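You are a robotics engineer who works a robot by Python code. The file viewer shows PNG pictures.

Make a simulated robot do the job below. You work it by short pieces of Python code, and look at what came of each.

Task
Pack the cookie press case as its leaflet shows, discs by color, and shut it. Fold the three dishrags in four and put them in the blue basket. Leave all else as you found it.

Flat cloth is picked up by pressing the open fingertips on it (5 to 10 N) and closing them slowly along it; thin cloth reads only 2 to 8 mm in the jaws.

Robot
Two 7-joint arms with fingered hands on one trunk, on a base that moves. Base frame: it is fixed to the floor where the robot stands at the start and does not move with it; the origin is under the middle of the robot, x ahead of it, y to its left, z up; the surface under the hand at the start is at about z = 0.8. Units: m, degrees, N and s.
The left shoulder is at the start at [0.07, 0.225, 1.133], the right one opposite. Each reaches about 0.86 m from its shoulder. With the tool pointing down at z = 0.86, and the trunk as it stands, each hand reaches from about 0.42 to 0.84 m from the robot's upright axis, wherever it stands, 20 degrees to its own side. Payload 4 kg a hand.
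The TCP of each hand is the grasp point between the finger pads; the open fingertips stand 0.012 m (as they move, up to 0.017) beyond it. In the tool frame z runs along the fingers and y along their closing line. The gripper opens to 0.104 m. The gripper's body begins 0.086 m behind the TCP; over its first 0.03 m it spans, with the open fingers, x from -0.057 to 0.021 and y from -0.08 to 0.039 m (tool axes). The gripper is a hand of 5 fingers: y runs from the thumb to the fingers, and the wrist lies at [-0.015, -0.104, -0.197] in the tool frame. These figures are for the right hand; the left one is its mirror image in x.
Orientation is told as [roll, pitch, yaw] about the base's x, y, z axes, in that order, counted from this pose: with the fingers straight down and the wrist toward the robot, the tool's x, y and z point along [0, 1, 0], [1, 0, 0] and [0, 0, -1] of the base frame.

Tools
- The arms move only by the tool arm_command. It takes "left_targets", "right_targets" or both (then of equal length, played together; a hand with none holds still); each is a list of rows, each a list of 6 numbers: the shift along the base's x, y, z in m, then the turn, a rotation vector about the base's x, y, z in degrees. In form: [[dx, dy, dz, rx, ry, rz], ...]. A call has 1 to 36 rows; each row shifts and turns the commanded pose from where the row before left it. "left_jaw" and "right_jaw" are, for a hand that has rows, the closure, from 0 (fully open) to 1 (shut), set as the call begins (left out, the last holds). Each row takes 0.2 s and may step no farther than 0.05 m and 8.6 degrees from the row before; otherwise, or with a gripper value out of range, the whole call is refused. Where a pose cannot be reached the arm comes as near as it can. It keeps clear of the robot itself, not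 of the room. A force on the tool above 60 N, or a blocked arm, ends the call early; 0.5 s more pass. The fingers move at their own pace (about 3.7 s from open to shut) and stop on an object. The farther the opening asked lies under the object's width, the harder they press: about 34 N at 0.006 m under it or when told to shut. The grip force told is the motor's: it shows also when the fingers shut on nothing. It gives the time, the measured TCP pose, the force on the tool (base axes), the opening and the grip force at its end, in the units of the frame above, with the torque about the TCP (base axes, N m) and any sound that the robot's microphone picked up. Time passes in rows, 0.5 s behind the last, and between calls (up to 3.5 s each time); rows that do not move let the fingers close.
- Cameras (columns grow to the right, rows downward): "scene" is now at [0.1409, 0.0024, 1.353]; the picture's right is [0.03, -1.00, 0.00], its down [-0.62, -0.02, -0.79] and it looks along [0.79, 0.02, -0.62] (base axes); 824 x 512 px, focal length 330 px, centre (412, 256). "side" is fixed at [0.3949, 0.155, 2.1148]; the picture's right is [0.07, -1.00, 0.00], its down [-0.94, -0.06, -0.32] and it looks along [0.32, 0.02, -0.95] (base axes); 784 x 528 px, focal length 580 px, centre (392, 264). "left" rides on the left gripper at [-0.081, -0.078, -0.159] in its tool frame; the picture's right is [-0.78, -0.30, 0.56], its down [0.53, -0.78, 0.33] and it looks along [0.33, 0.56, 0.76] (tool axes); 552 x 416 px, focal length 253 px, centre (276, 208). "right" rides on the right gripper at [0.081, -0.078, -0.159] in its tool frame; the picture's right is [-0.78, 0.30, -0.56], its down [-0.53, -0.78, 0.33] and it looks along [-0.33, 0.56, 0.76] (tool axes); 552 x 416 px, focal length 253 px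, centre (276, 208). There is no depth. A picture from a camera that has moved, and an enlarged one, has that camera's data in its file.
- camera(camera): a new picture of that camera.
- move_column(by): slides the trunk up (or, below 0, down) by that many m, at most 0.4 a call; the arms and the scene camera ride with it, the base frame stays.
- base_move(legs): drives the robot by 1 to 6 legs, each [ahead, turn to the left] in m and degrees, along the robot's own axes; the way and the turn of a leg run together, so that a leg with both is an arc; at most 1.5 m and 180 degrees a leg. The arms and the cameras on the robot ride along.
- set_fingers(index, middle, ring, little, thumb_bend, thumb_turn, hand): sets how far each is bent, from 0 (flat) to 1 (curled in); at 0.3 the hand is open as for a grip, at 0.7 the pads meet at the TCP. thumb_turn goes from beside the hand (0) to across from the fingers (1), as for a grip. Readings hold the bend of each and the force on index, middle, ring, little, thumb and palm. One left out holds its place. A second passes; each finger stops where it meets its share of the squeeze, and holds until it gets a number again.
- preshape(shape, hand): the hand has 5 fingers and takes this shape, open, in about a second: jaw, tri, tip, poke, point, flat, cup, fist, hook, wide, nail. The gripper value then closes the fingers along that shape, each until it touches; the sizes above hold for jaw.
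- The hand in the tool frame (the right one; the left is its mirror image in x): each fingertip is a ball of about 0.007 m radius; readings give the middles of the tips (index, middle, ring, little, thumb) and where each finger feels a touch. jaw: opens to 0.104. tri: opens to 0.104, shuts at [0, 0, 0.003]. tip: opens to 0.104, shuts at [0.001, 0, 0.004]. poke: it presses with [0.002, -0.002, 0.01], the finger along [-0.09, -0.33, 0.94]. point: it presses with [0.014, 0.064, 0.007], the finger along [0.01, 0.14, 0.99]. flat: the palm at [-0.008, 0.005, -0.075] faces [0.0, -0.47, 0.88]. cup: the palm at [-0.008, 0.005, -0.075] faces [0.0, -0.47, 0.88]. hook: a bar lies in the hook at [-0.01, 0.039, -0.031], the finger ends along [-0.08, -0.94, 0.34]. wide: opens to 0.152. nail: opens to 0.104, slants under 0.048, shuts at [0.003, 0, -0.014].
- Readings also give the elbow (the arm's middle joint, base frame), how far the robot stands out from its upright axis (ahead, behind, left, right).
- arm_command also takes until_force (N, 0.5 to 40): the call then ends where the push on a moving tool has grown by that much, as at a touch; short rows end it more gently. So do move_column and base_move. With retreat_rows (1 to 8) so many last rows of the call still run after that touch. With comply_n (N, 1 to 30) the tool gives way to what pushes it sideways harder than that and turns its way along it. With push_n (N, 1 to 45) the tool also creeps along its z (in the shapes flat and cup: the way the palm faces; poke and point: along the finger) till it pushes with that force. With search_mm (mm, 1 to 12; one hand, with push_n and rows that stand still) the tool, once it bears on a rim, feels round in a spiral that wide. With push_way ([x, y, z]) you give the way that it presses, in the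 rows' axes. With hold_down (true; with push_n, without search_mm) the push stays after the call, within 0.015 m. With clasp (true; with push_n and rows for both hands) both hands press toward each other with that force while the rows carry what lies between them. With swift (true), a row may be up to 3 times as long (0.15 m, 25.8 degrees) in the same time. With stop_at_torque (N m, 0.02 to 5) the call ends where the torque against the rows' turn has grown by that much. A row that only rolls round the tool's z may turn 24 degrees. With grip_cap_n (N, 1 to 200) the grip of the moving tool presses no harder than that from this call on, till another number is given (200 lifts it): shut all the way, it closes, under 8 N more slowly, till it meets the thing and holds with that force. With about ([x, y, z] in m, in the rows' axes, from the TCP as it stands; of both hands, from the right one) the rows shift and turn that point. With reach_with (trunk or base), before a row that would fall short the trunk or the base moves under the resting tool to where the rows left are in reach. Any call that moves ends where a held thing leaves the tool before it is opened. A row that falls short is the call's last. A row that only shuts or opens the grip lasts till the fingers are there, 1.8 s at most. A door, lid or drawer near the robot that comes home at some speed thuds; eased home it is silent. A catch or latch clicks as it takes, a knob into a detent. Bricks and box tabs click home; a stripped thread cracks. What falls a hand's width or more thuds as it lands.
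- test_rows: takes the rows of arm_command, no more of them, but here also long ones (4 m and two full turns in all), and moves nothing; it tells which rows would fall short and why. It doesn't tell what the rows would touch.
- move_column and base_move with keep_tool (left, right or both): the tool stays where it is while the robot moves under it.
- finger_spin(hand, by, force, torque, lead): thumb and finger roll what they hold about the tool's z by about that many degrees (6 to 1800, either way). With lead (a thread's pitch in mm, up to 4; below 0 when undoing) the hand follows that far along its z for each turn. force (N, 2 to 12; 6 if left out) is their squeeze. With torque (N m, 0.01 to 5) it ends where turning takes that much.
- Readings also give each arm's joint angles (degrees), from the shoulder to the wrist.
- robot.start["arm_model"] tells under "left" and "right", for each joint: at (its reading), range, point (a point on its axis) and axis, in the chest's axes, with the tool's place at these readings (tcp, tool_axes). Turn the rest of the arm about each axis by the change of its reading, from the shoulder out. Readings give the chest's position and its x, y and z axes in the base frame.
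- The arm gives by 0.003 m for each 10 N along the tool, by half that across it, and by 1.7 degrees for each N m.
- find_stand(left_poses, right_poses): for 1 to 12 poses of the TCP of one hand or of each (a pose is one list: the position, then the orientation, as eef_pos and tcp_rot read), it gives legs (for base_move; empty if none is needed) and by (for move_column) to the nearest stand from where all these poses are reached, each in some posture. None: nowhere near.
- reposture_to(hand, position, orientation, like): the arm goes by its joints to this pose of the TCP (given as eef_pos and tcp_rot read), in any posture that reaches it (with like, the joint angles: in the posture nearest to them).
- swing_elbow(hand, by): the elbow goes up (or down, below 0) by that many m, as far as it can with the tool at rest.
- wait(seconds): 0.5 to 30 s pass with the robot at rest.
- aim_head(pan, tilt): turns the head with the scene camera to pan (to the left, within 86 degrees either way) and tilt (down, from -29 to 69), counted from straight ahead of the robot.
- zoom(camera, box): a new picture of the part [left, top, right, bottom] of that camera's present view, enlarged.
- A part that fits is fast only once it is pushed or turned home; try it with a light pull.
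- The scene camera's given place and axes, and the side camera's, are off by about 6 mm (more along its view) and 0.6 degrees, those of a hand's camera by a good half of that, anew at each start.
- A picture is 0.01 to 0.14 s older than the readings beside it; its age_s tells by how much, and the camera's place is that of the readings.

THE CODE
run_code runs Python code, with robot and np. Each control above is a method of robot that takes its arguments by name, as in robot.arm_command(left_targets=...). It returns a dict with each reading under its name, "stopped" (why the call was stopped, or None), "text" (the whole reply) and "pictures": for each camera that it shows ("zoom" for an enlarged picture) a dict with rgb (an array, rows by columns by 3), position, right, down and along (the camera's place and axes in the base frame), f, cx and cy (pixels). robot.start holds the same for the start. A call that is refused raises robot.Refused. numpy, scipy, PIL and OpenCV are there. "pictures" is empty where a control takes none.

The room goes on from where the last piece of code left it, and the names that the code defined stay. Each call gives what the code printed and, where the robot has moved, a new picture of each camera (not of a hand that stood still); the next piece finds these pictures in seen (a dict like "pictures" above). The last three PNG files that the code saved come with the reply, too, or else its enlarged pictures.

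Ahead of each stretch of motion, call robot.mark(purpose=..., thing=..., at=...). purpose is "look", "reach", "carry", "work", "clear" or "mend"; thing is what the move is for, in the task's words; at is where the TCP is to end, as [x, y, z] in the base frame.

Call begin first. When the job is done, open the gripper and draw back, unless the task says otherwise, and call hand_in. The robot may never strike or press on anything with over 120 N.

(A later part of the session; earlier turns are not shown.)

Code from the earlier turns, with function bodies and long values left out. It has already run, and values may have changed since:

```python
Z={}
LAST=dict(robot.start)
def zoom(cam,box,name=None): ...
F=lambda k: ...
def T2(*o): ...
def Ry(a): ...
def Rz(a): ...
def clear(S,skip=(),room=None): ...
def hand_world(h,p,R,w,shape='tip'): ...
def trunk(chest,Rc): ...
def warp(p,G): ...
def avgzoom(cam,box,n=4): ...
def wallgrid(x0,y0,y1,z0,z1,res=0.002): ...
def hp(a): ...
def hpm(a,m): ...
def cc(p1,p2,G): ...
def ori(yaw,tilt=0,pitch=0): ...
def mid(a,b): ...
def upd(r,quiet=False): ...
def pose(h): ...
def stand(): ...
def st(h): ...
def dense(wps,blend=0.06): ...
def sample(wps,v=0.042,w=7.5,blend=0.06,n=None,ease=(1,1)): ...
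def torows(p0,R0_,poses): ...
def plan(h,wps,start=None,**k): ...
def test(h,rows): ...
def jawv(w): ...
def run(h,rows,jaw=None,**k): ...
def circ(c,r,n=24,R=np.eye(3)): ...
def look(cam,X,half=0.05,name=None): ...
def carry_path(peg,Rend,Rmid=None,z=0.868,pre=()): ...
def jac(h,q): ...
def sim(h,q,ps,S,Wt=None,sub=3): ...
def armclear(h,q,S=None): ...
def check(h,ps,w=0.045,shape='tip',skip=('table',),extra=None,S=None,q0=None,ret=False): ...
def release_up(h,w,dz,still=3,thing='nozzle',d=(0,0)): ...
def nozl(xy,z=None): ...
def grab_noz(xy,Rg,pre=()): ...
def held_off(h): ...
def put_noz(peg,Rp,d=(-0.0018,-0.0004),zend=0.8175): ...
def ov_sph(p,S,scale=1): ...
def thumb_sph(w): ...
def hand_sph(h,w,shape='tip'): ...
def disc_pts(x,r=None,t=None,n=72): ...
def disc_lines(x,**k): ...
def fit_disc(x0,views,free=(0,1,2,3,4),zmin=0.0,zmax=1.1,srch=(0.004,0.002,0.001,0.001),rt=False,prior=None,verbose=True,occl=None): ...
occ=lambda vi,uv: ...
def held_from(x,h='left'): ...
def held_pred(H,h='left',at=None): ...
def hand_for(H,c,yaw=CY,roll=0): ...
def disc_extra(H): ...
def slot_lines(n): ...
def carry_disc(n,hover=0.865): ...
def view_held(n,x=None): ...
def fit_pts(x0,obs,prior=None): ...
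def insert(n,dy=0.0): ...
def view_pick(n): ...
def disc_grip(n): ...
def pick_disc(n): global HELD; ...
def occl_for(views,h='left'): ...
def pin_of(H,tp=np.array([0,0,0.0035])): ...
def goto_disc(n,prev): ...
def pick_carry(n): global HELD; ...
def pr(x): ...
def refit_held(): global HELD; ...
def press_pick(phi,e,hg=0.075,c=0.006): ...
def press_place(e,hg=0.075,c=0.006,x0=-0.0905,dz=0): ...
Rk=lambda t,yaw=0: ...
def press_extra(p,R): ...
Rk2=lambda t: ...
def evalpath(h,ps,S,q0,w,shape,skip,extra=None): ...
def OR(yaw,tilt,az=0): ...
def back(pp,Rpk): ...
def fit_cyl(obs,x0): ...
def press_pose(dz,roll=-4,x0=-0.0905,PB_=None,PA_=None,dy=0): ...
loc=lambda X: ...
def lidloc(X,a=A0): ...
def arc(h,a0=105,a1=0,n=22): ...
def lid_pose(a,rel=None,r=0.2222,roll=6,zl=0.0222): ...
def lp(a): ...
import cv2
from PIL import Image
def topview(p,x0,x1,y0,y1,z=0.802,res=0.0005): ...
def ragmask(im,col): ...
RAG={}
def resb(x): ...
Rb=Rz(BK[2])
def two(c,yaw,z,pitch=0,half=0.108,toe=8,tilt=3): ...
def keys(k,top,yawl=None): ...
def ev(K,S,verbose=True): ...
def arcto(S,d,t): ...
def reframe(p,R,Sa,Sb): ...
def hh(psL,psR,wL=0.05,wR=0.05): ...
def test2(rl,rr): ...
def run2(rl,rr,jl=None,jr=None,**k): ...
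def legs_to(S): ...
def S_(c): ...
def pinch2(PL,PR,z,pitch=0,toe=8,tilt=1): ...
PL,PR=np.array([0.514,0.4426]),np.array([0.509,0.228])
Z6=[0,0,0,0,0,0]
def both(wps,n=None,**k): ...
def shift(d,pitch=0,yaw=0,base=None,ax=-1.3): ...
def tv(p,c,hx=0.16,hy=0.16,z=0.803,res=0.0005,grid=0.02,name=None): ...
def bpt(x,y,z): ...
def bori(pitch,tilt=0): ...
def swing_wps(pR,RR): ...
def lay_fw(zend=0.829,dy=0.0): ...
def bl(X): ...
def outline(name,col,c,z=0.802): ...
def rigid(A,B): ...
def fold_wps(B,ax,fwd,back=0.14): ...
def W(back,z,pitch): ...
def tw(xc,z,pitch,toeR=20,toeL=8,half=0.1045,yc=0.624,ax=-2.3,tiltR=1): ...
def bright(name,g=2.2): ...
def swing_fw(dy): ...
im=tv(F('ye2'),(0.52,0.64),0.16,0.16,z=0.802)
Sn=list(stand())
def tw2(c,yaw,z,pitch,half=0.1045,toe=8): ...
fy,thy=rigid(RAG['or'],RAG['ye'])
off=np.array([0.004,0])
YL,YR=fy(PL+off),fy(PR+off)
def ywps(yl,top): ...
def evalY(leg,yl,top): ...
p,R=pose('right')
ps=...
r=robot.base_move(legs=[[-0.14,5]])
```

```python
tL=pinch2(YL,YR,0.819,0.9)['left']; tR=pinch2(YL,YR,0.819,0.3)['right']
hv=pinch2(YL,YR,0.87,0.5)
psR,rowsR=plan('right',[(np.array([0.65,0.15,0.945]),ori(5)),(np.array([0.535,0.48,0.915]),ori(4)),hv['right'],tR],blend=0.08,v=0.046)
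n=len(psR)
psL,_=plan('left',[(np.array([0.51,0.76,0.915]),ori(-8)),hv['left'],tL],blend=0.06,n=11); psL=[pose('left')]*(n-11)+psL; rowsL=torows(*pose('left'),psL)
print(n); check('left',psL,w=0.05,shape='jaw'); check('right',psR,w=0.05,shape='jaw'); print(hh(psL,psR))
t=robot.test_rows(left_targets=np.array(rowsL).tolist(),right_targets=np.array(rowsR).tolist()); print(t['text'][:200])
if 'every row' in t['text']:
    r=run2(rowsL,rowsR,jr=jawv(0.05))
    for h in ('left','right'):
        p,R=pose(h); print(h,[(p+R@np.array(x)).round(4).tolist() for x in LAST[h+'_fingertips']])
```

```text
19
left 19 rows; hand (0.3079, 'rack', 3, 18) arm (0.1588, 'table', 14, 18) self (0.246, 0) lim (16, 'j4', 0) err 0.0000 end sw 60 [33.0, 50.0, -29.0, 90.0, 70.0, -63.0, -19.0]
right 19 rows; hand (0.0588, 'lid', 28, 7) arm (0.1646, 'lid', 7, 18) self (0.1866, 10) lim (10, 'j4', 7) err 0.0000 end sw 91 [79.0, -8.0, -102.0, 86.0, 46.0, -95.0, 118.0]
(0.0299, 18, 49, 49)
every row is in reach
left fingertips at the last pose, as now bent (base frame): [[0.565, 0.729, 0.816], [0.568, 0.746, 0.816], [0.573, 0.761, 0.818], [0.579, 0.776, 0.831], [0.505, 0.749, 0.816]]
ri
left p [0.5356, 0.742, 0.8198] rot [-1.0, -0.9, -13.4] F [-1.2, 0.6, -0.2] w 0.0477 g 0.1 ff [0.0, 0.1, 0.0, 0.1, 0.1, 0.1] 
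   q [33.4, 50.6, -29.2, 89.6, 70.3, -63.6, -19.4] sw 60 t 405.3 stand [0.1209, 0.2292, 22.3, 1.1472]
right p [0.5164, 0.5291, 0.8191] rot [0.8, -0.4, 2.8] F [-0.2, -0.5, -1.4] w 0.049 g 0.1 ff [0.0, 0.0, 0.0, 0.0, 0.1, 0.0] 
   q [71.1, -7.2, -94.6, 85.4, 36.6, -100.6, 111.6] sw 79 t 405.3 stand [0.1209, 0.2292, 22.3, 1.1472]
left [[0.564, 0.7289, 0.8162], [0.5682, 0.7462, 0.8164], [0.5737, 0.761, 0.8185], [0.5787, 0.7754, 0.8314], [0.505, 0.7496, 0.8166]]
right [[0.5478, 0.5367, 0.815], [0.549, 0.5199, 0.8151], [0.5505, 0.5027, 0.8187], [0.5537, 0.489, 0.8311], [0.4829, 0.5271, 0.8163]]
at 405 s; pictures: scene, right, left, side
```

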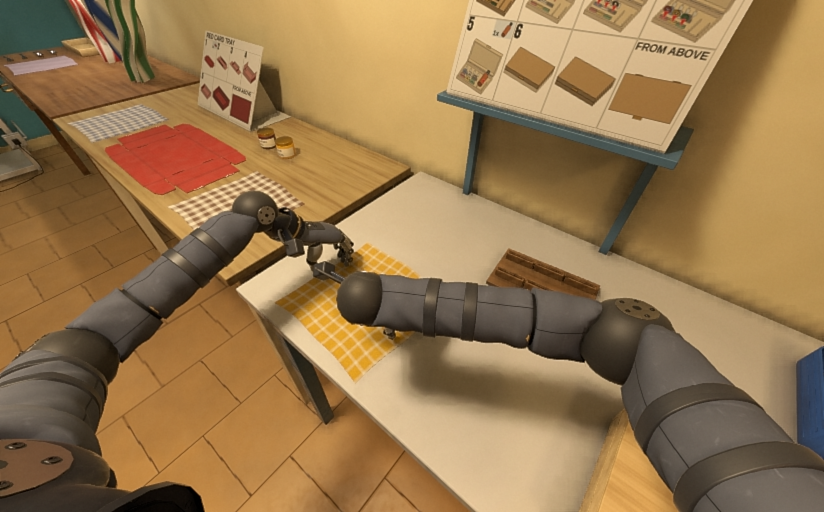

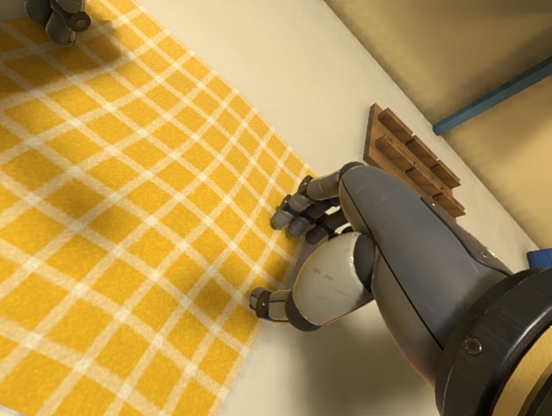

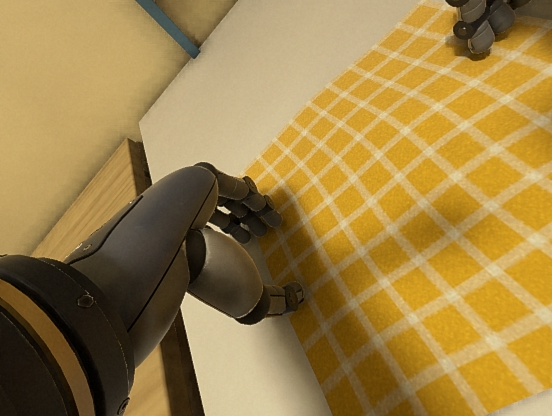

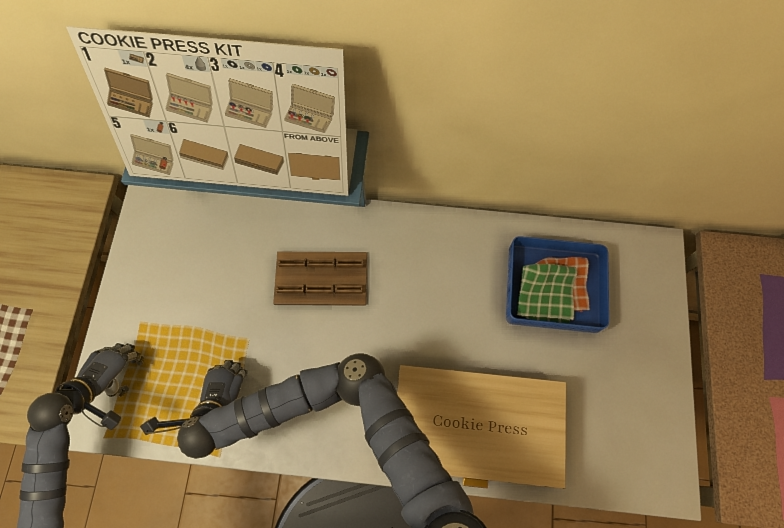

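```python
robot.mark(purpose="work",thing="yellow dishrag",at=[0.526,0.635,0.813])
r=run2([[0,0,-0.005,0,0,0]]+[Z6]*5,[[0,0,-0.004,0,0,0]]+[Z6]*5,push_n=9)
for h in ('left','right'):
    p,R=pose(h); print(h,r.get(h+'_mean force'),[(p+R@np.array(x)).round(4)[2] for x in LAST[h+'_fingertips']])
ok=all(r[h+'_eef_pos'][2]<0.8137 and r[h+'_force'][2]>7 for h in ('left','right')); print(ok)
if ok:
    r=run2([Z6]*3,[Z6]*3,jl=1.0,jr=1.0,push_n=9,grip_cap_n=20)
    for h in ('left','right'): print(LAST[h+'_fingertips'])
    zoom('left',[220,190,380,330],'zl'); zoom('right',[182,170,362,340],'zr'); zoom('right',[0,0,130,120],'a')
```

```text
left p [0.5357, 0.7411, 0.813] rot [-0.8, -0.7, -13.4] F [0.8, 1.5, 8.8] w 0.048 g 0.1 ff [0.0, 0.0, 0.0, 0.1, 0.1, 0.0] 
   q [33.1, 50.0, -29.6, 88.8, 69.8, -62.9, -19.9] sw 60 t 406.6 stand [0.1194, 0.2275, 22.3, 1.1473]
right p [0.5161, 0.5288, 0.8125] rot [1.0, -0.5, 2.8] F [0.5, 0.6, 9.4] w 0.0502 g 0.0 ff [0.1, 0.1, 0.1, 0.0, 0.1, 0.0] 
   q [70.3, -7.3, -95.0, 84.6, 35.9, -99.8, 111.5] sw 79 t 406.6 stand [0.1194, 0.2275, 22.3, 1.1473]
left [-0.01, 0.97, 8.08] [np.float64(0.8093), np.float64(0.8095), np.float64(0.8117), np.float64(0.8246), np.float64(0.8098)]
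right [0.65, 0.76, 9.08] [np.float64(0.8085), np.float64(0.8085), np.float64(0.8121), np.float64(0.8244), np.float64(0.8096)]
True
left p [0.5361, 0.7404, 0.8133] rot [-0.8, -1.3, -13.4] F [-2.5, -2.0, 10.2] w 0.0 g 19.7 ff [0.0, 0.0, 0.1, 0.0, 0.0, 0.1] 
   q [32.7, 50.1, -29.3, 88.8, 70.1, -62.3, -20.2] sw 60 t 409.9 stand [0.119, 0.2271, 22.3, 1.1473]
right p [0.5161, 0.5288, 0.8145] rot [1.2, -0.7, 2.8] F [-0.6, 2.2, 11.1] w 0.0 g 20.0 ff [0.0, 0.0, 0.0, 0.1, 0.0, 0.0] 
   q [70.4, -7.3, -94.9, 84.9, 35.6, -99.9, 111.7] sw 79 t 409.9 stand [0.119, 0.2271, 22.3, 1.1473]
[[-0.0068, -0.0013, 0.0033], [0.0118, 0.0014, 0.0034], [0.0268, 0.0001, -0.0003], [0.0439, 0.0019, -0.0122], [0.003, -0.0024, 0.0011]]
[[0.0072, 0.0002, 0.0023], [-0.0125, 0.0018, 0.0034], [-0.0283, -0.0007, 0.0005], [-0.0424, 0.0012, -0.012], [0.0009, -0.0111, 0.0034]]
at 410 s; pictures: scene, right, left, side, 778_zoom.png, 779_zoom.png, 780_zoom.png
```

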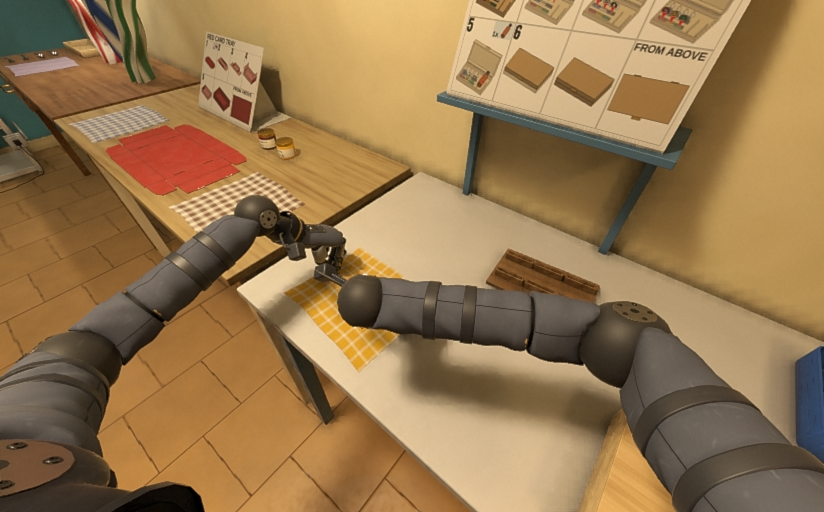

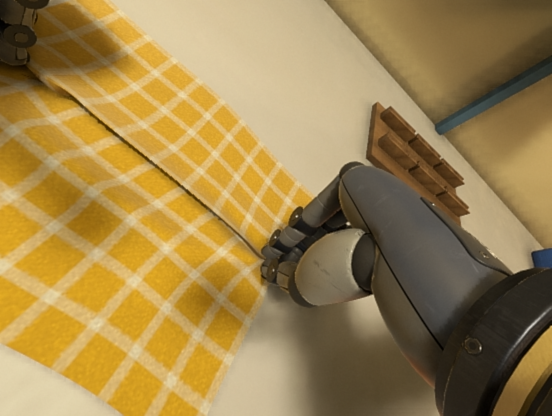

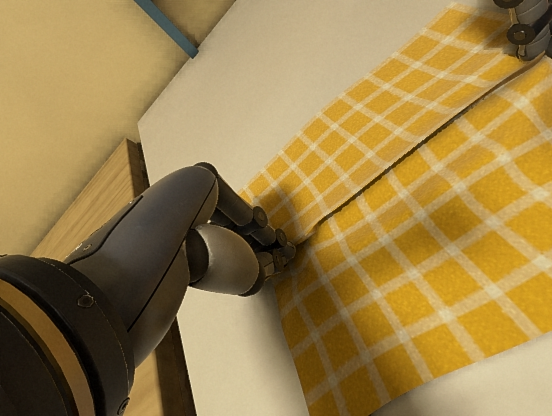

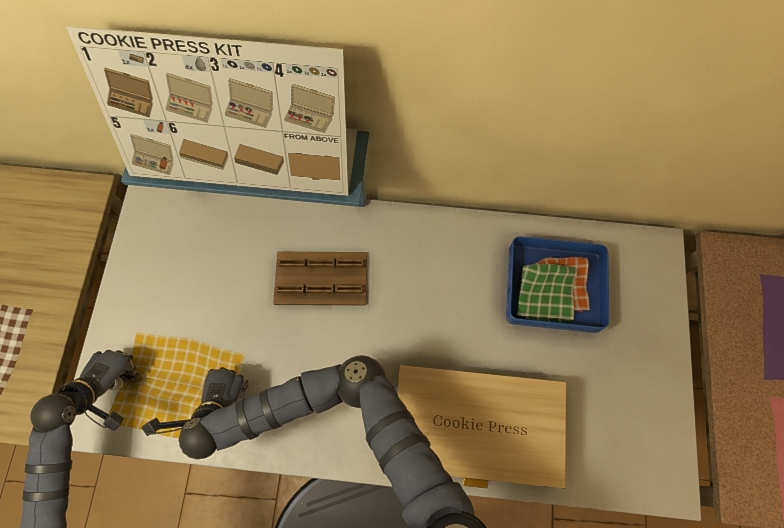

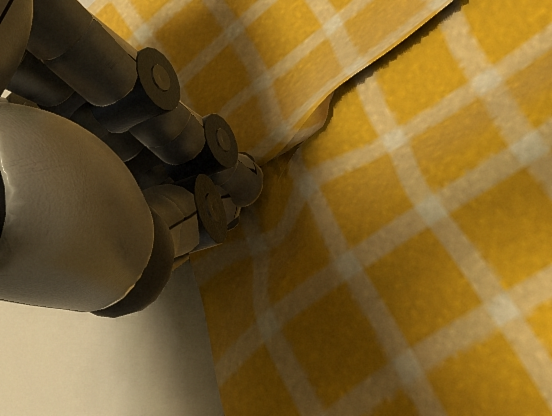

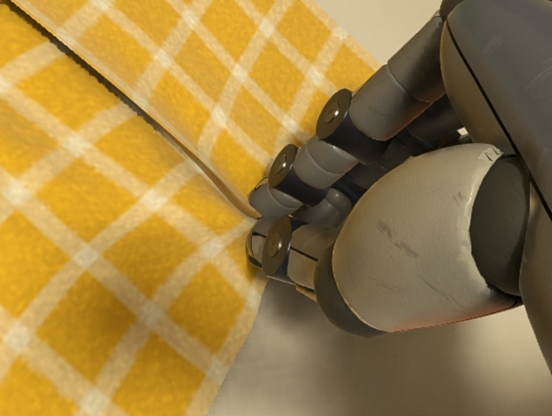

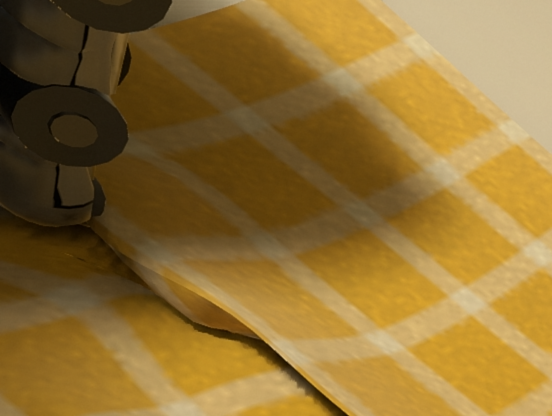

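```python
rw=[[0,0,d,0,0,0] for d in (0.006,0.012,0.01)]
r=run2(rw,rw); print(LAST['left_fingertips'],LAST['right_fingertips'])
zoom('left',[220,150,420,350],'zl'); zoom('right',[150,150,362,350],'zr'); zoom('side',[95,310,260,470],'ye3')
```

```text
left p [0.5361, 0.7422, 0.8345] rot [-1.0, -0.9, -13.4] F [-0.7, -0.1, -1.8] w 0.0 g 20.1 ff [0.0, 0.1, 0.0, 0.0, 0.0, 0.0] 
   q [34.6, 51.1, -28.8, 90.6, 70.8, -65.3, -18.5] sw 59 t 411.3 stand [0.1211, 0.2292, 22.3, 1.1472]
right p [0.5164, 0.5281, 0.8369] rot [0.8, -0.4, 2.8] F [-0.4, 3.0, -1.8] w 0.0 g 19.5 ff [0.1, 0.0, 0.1, 0.0, 0.1, 0.0] 
   q [72.0, -7.0, -92.5, 87.0, 37.2, -102.7, 110.7] sw 78 t 411.3 stand [0.1211, 0.2292, 22.3, 1.1472]
[[-0.0068, -0.0013, 0.0033], [0.0109, 0.0018, 0.0045], [0.0268, 0.0001, -0.0003], [0.0439, 0.0019, -0.0122], [0.003, -0.0024, 0.0011]] [[0.0052, 0.0026, 0.0039], [-0.0125, 0.0018, 0.0034], [-0.0283, -0.0007, 0.0005], [-0.0424, 0.0012, -0.012], [-0.0006, -0.0076, 0.0027]]
at 411 s; pictures: scene, right, left, side, 783_zoom.png, 784_zoom.png, 785_zoom.png
```

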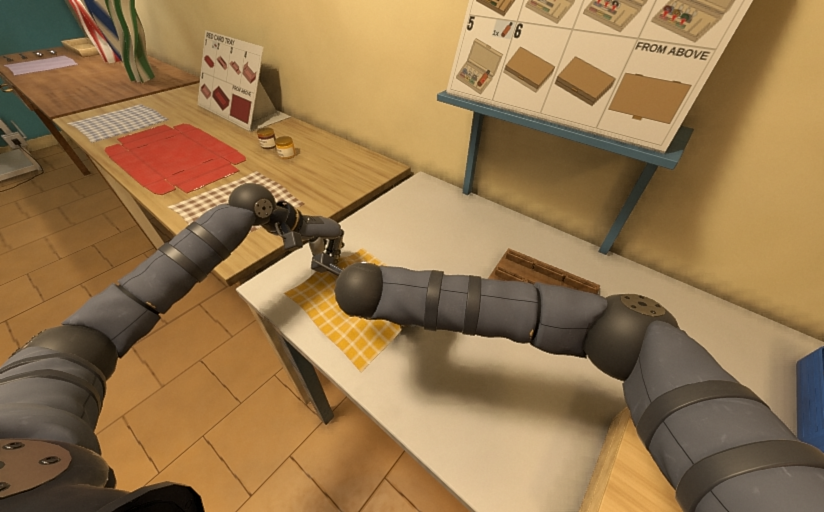

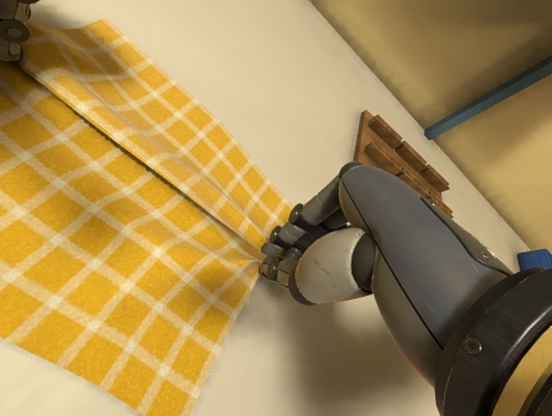

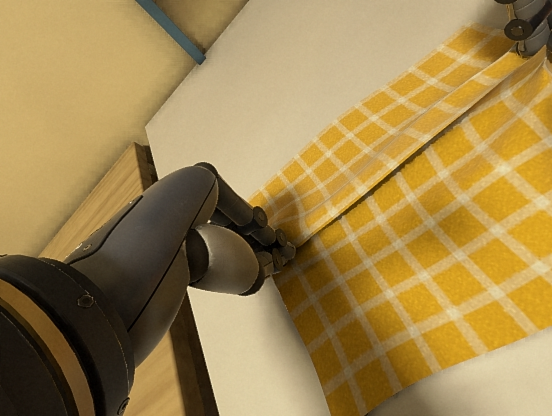

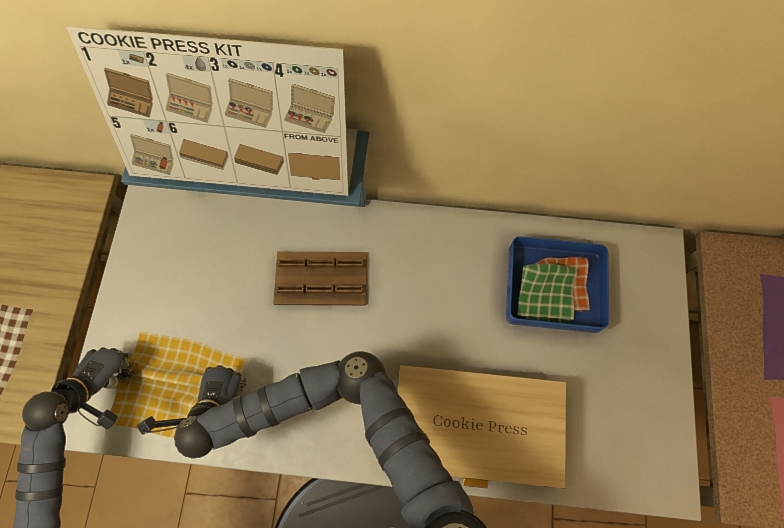

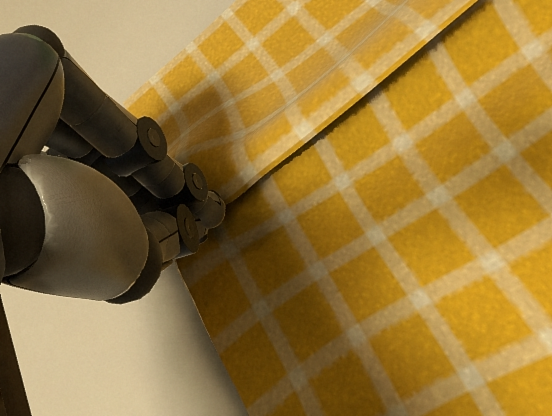

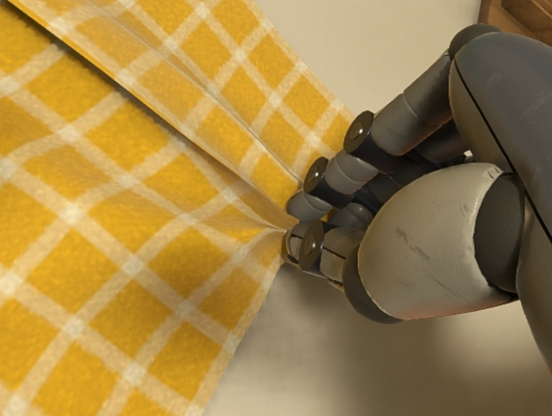

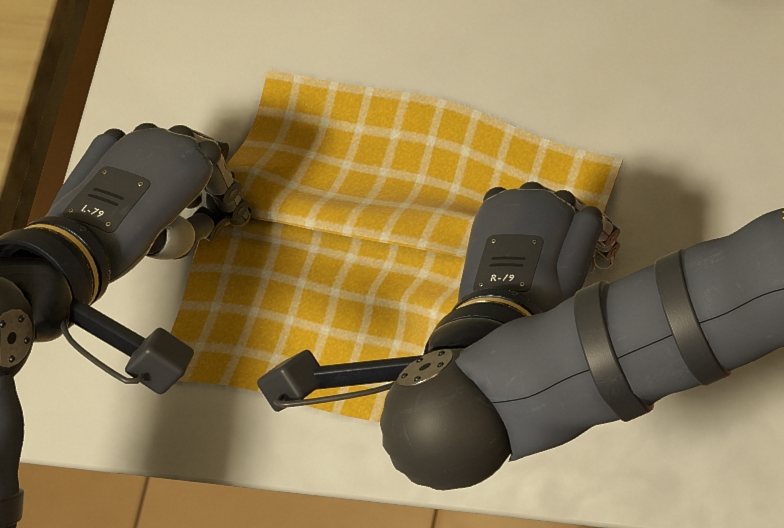

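```python
rl=[[0,-0.0004,d,0,0,0] for d in (0.008,0.014,0.016,0.014,0.008)]; rr=[[0,0.0003,d,0,0,0] for d in (0.007,0.013,0.016,0.014,0.008)]
r=run2(rl,rr); print(LAST['left_fingertips'],LAST['right_fingertips'])
zoom('left',[220,120,480,400],'zl'); zoom('right',[60,100,362,400],'zr')
```

```text
left p [0.5356, 0.7399, 0.8945] rot [-1.0, -0.9, -13.4] F [1.1, 2.2, -2.8] w 0.0 g 20.3 ff [0.0, 0.1, 0.1, 0.1, 0.0, 0.1] 
   q [40.0, 52.6, -27.7, 93.9, 72.4, -72.1, -14.6] sw 58 t 412.8 stand [0.1209, 0.2291, 22.3, 1.1481]
right p [0.5163, 0.5304, 0.8936] rot [0.8, -0.4, 2.8] F [-0.3, -1.6, -1.3] w 0.0 g 19.2 ff [0.0, 0.0, 0.1, 0.0, 0.1, 0.0] 
   q [80.0, -7.3, -90.7, 89.1, 45.2, -105.2, 111.3] sw 83 t 412.8 stand [0.1209, 0.2291, 22.3, 1.1481]
[[-0.0068, -0.0013, 0.0033], [0.0109, 0.0018, 0.0045], [0.0268, 0.0001, -0.0003], [0.0439, 0.0019, -0.0122], [0.0018, -0.0023, 0.0011]] [[0.0052, 0.0026, 0.0039], [-0.0117, 0.0007, 0.0034], [-0.0283, -0.0007, 0.0005], [-0.0424, 0.0012, -0.012], [-0.0006, -0.0076, 0.0027]]
at 413 s; pictures: scene, right, left, side, 788_zoom.png, 789_zoom.png
```

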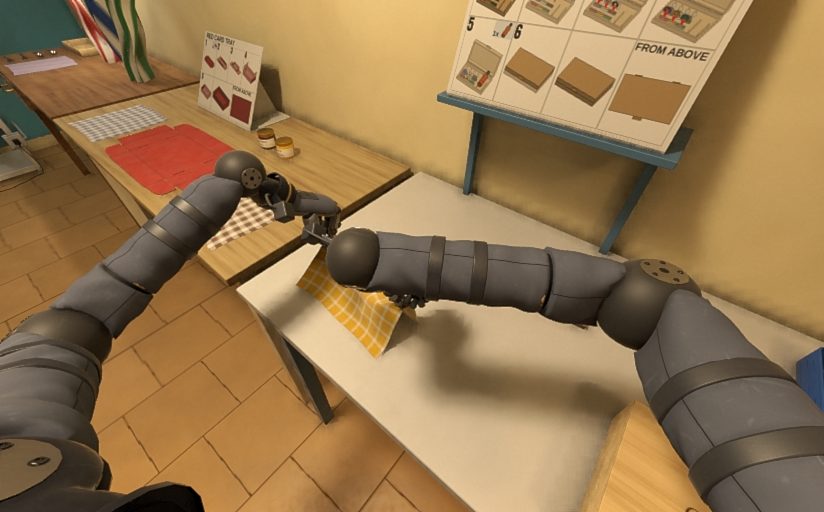

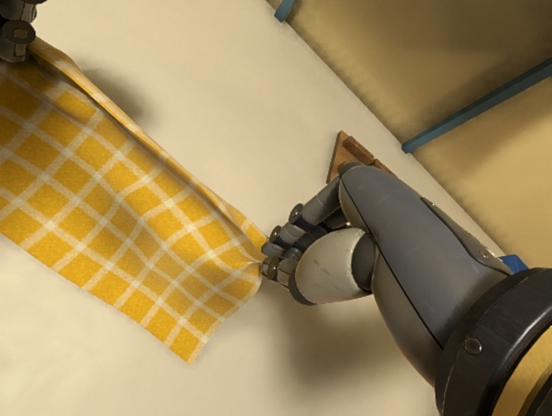

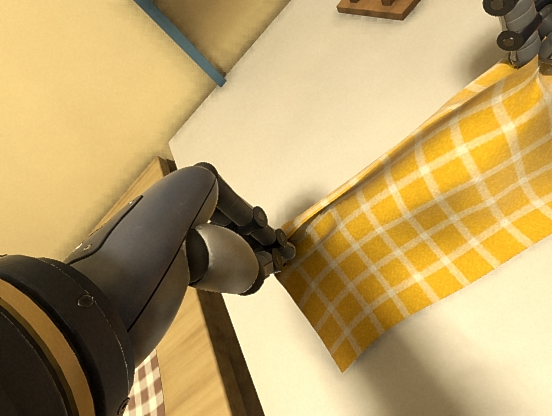

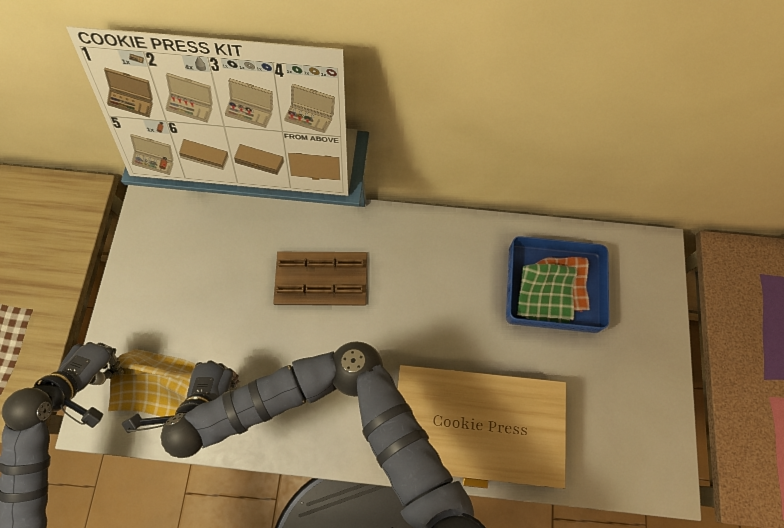

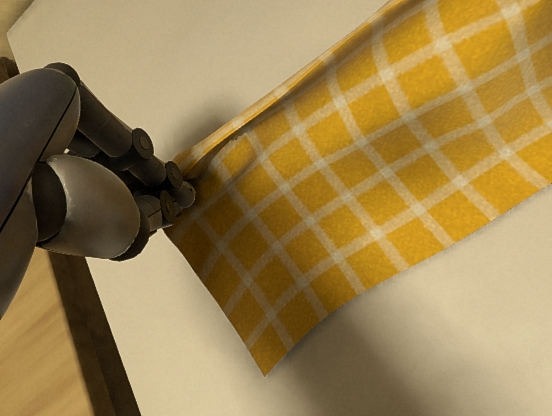

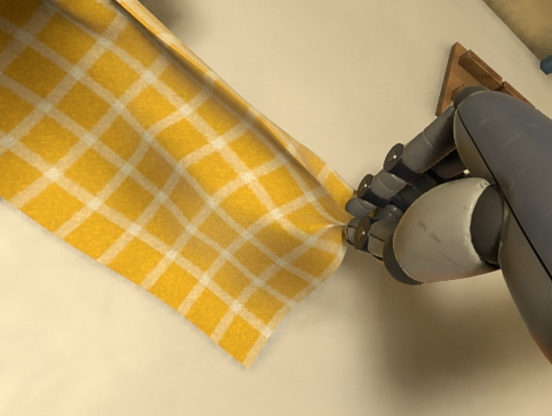

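```python
hf=0.105; yl=14; top=np.array([0.675,0.615]); d_=(Rz(yl)@[1,0,0])[:2]
up=[tw2(np.array([0.545,0.635]),-3,0.94,6,half=hf),tw2(top,yl,0.955,27,half=hf)]
psL,rowsL,psR,rowsR=both(up,v=0.022,blend=0.04)
qL=check('left',psL,w=0,shape='jaw'); qR=check('right',psR,w=0,shape='jaw'); print(hh(psL,psR,0,0),[round(float(np.linalg.norm(a[0]-b[0])),4) for a,b in zip(psL,psR)])
t=robot.test_rows(left_targets=np.array(rowsL).tolist(),right_targets=np.array(rowsR).tolist()); print(t['text'][:200])
if 'every row' in t['text']:
    robot.mark(purpose="work",thing="yellow dishrag",at=[0.675,0.615,0.955])
    r=run2(rowsL,rowsR)
    zoom('left',[220,60,552,400],'hl'); zoom('right',[0,40,340,400],'hr')
```

```text
left 12 rows; hand (0.2068, 'shelf', 10, 11) arm (0.1698, 'table', 11, 11) self (0.2615, 11) lim (43, 'j6', 0) err 0.0000 end sw 47 [39.0, 40.0, -26.0, 99.0, 38.0, -54.0, 13.0]
right 12 rows; hand (0.1291, 'rack', 14, 11) arm (0.1768, 'lid', 6, 0) self (0.203, 0) lim (9, 'j6', 1) err 0.0000 end sw 98 [90.0, 10.0, -101.0, 92.0, 25.0, -80.0, 94.0]
(0.0252, 10, 49, 49) [0.2103, 0.2101, 0.21, 0.2098, 0.2099, 0.2098, 0.2095, 0.2093, 0.2093, 0.2095, 0.2098, 0.21]
every row is in reach
left fingertips at the last pose, as now bent (base frame): [[0.651, 0.71, 0.951], [0.653, 0.729, 0.952], [0.647, 0.744, 0.956], [0.641, 0.759, 0.968], [0.648, 0.719, 0.953]]
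rig
left p [0.6503, 0.7174, 0.9551] rot [2.8, -26.8, 5.4] F [-0.9, 1.4, 0.3] w 0.0 g 20.4 ff [0.1, 0.0, 0.1, 0.0, 0.0, 0.0] 
   q [38.5, 40.1, -25.6, 99.3, 37.6, -53.7, 13.0] sw 47 t 416.0 stand [0.1208, 0.229, 22.3, 1.1515]
right p [0.7005, 0.5125, 0.955] rot [-3.1, -26.5, 23.0] F [-2.4, 1.3, -0.6] w 0.0 g 19.9 ff [0.0, 0.0, 0.0, 0.0, 0.1, 0.0] 
   q [89.2, 10.0, -100.6, 91.5, 24.2, -79.6, 93.8] sw 97 t 416.0 stand [0.1208, 0.229, 22.3, 1.1515]
at 417 s; pictures: scene, right, left, side, 793_zoom.png, 794_zoom.png
```

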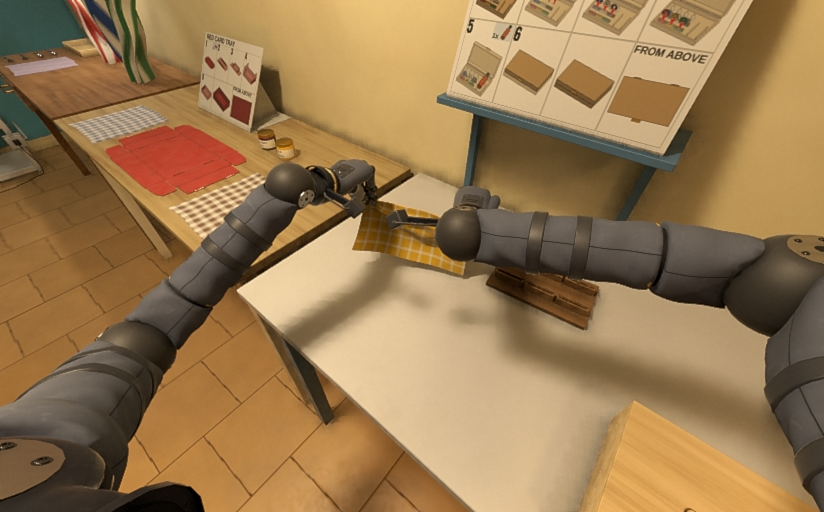

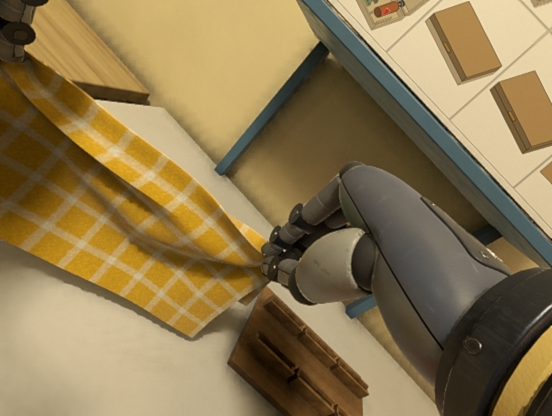

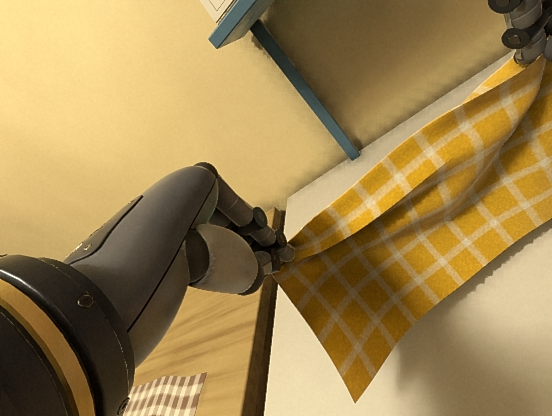

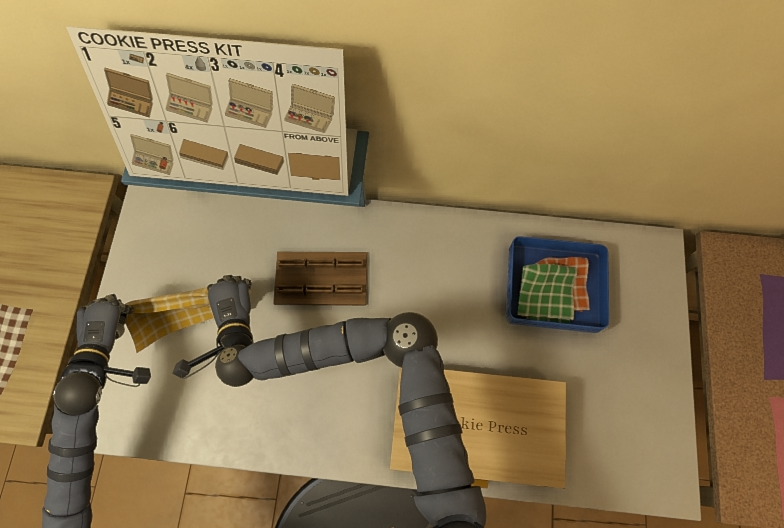

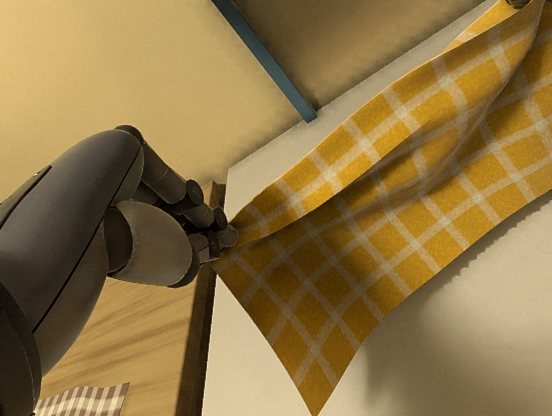

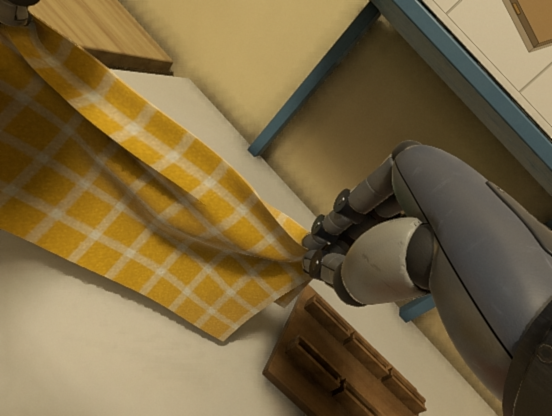

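```python
for c in ('scene','right','side','left'): Z['h'+c]=dict(seen[c]); Z['h'+c]['cam']=c
def rel(X,h):
    p,_=pose(h); return (Rz(-yl)@(np.array(X)-p)).round(4)
a=T2(('hleft',356,403),('hside',136,352)); print('NL',a,rel(a[0],'left'))
a=T2(('hright',192,339),('hscene',462,276)); print('NR',a,rel(a[0],'right'))
zoom('scene',[340,170,500,290],'hs'); zoom('side',[100,270,260,370],'hd')
```

```text
NL (array([0.5858, 0.732 , 0.8417]), array([0.0012, 0.0012])) [-0.059   0.0298 -0.1134]
NR (array([0.7023, 0.5025, 0.8136]), array([0.0013, 0.0013])) [-0.0007 -0.0101 -0.1414]
at 417 s; pictures: 796_zoom.png, 797_zoom.png
```

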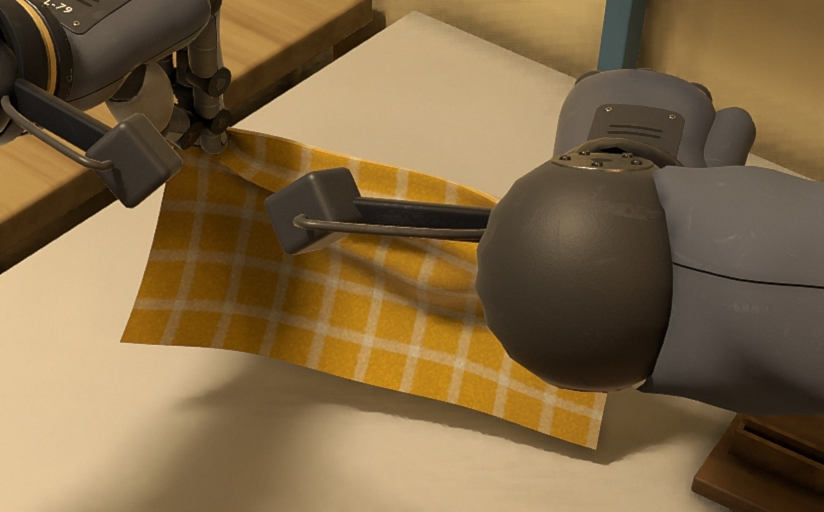

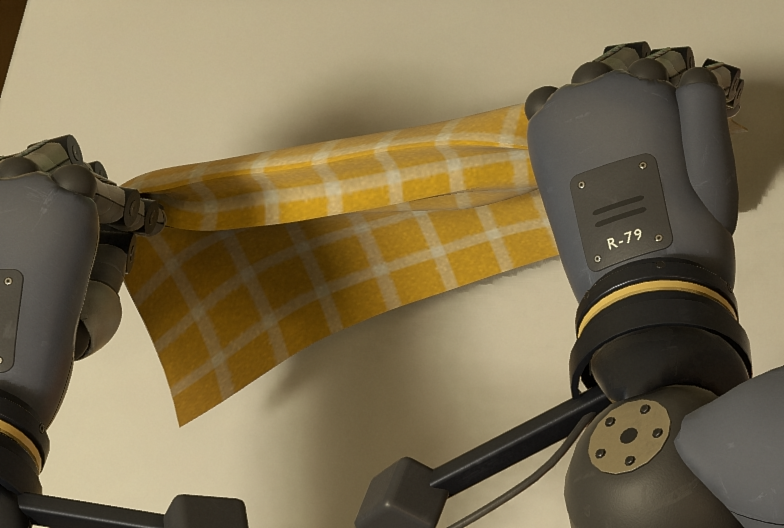

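```python
def tw3(back,z,pL,pR,toeL=8,toeR=8,half=0.105):
    c=np.append(top-back*d_,z)
    return {'left':(c+Rz(yl)@np.array([0,half,0]),Rz(yl)@Ry(-pL)@ori(-toeL,1)),'right':(c-Rz(yl)@np.array([0,half,0]),Rz(yl)@Ry(-pR)@ori(toeR,-1))}
psL,rowsL,psR,rowsR=both([tw3(-0.005,0.95,55,33,18,10,0.1045)],w=7)
qL=check('left',psL,w=0,shape='jaw',skip=()); qR=check('right',psR,w=0,shape='jaw',skip=()); print(hh(psL,psR,0,0))
t=robot.test_rows(left_targets=np.array(rowsL).tolist(),right_targets=np.array(rowsR).tolist()); print(t['text'][:200])
if 'every row' in t['text']:
    r=run2(rowsL,rowsR)
    zoom('scene',[340,170,500,290],'hs'); zoom('side',[100,270,260,370],'hd')
```

```text
left 7 rows; hand (0.1315, 'table', 30, 6) arm (0.1252, 'table', 14, 6) self (0.2504, 5) lim (43, 'j4', 2) err 0.0000 end sw 51 [24.0, 42.0, -24.0, 98.0, 30.0, -13.0, 3.0]
right 7 rows; hand (0.1252, 'rack', 28, 6) arm (0.1986, 'lid', 10, 6) self (0.2364, 6) lim (33, 'j2', 6) err 0.0000 end sw 99 [88.0, 10.0, -104.0, 92.0, 16.0, -80.0, 97.0]
(0.0268, 0, 49, 49)
every row is in reach
left fingertips at the last pose, as now bent (base frame): [[0.654, 0.712, 0.945], [0.659, 0.73, 0.951], [0.653, 0.743, 0.956], [0.644, 0.756, 0.969], [0.654, 0.721, 0.949]]
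rig
left p [0.6545, 0.7166, 0.9503] rot [23.4, -51.2, -15.8] F [0.9, 0.1, 0.3] w 0.0 g 19.7 ff [0.0, 0.0, 0.1, 0.0, 0.0, 0.1] 
   q [23.6, 41.5, -23.2, 98.7, 29.1, -13.5, 3.3] sw 50 t 419.1 stand [0.121, 0.2288, 22.3, 1.1515]
right p [0.705, 0.515, 0.9501] rot [-5.3, -32.7, 26.1] F [-0.2, 0.5, -0.9] w 0.0 g 19.9 ff [0.0, 0.1, 0.0, 0.0, 0.1, 0.1] 
   q [88.1, 9.9, -103.7, 92.4, 15.8, -79.5, 96.3] sw 99 t 419.1 stand [0.121, 0.2288, 22.3, 1.1515]
at 419 s; pictures: scene, right, left, side, 800_zoom.png, 801_zoom.png
```

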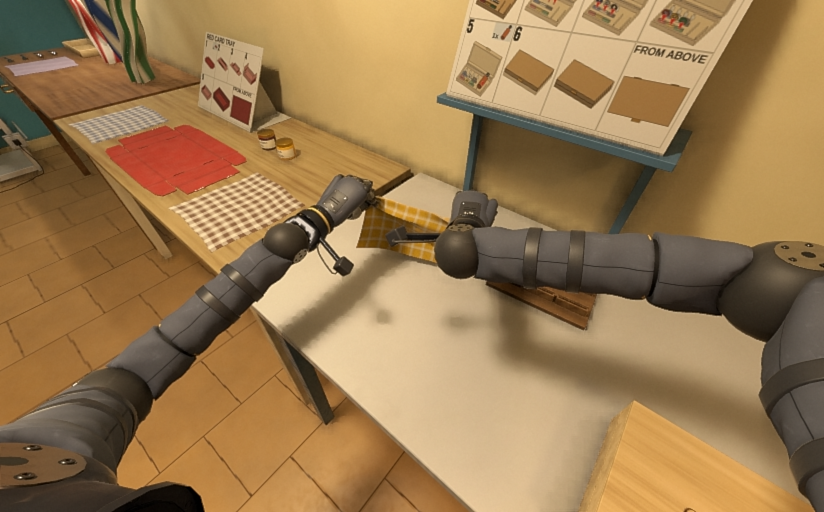

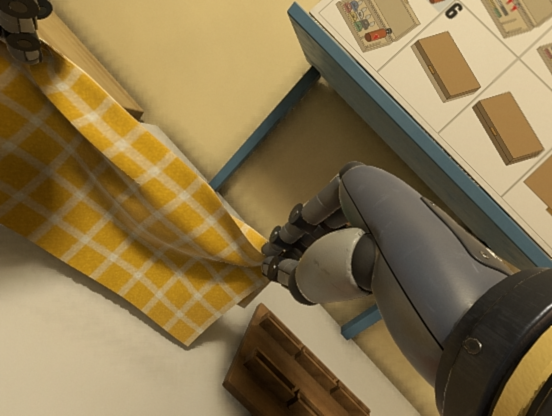

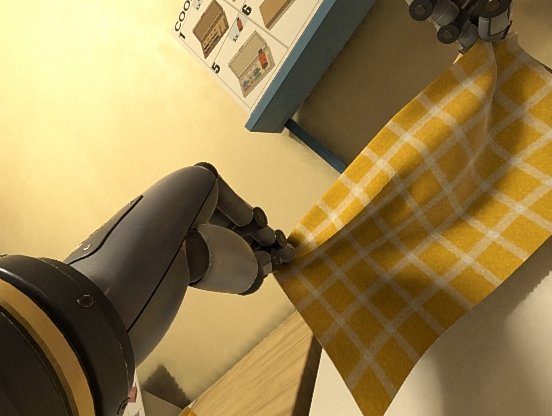

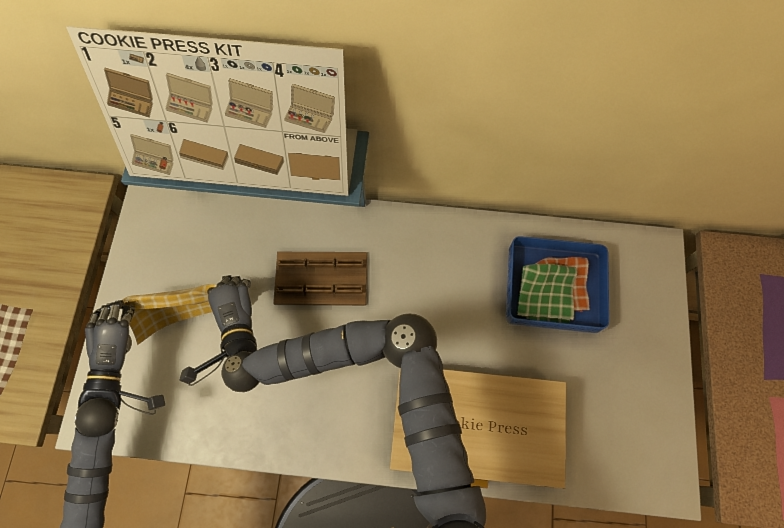

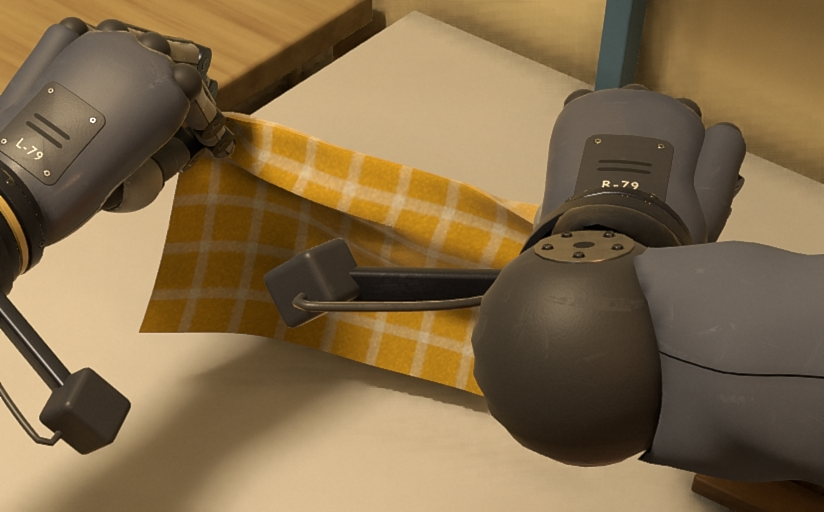

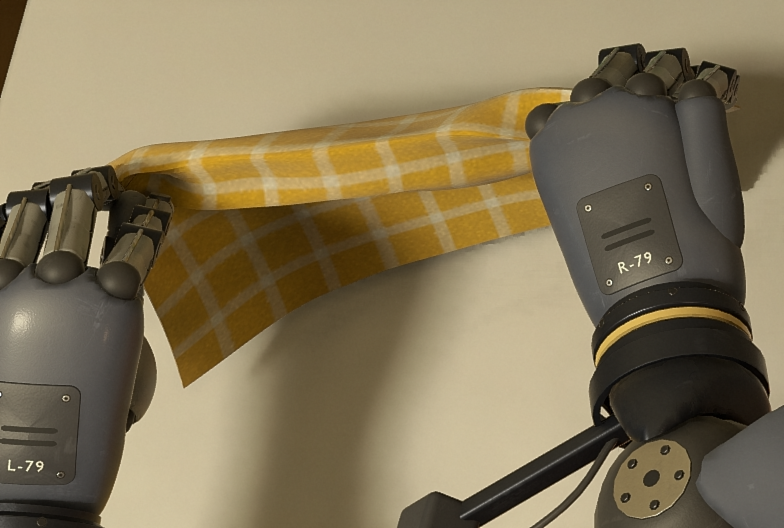

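```python
hf=0.1045
wps=[tw3(-0.002,0.923,55,33,18,10,hf),tw3(0.04,0.911,55,33,18,10,hf),tw3(0.075,0.895,52,32,16,10,hf)]
psL,rowsL,psR,rowsR=both(wps,v=0.016,blend=0.015)
check('left',psL,w=0,shape='jaw',skip=()); check('right',psR,w=0,shape='jaw',skip=())
t=robot.test_rows(left_targets=np.array(rowsL).tolist(),right_targets=np.array(rowsR).tolist()); print(t['text'][:200])
if 'every row' in t['text']:
    r=run2(rowsL,rowsR)
    zoom('scene',[310,200,490,320],'hs')
```

```text
left 9 rows; hand (0.0775, 'table', 30, 8) arm (0.0991, 'table', 16, 6) self (0.2301, 8) lim (35, 'j4', 8) err 0.0000 end sw 51 [3.0, 42.0, -12.0, 109.0, 26.0, -12.0, 4.0]
right 9 rows; hand (0.0803, 'table', 28, 8) arm (0.1597, 'lid', 10, 8) self (0.2057, 8) lim (24, 'j6', 8) err 0.0000 end sw 96 [82.0, 8.0, -108.0, 102.0, 11.0, -91.0, 103.0]
every row is in reach
left fingertips at the last pose, as now bent (base frame): [[0.577, 0.694, 0.889], [0.581, 0.712, 0.895], [0.575, 0.725, 0.9], [0.566, 0.738, 0.912], [0.577, 0.702, 0.893]]
righ
left p [0.5766, 0.6988, 0.8948] rot [18.3, -49.2, -10.8] F [-0.3, 1.5, 0.9] w 0.0 g 20.2 ff [0.0, 0.0, 0.0, 0.1, 0.0, 0.0] 
   q [3.6, 42.1, -12.2, 109.8, 25.7, -13.0, 4.9] sw 51 t 421.7 stand [0.1209, 0.2291, 22.3, 1.1472]
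right p [0.6278, 0.4956, 0.8952] rot [-5.5, -31.3, 25.7] F [-0.2, 0.5, -1.1] w 0.0 g 20.3 ff [0.1, 0.1, 0.0, 0.0, 0.0, 0.0] 
   q [83.3, 7.5, -107.8, 102.2, 12.2, -91.7, 103.6] sw 97 t 421.7 stand [0.1209, 0.2291, 22.3, 1.1472]
at 422 s; pictures: scene, right, left, side, 805_zoom.png
```

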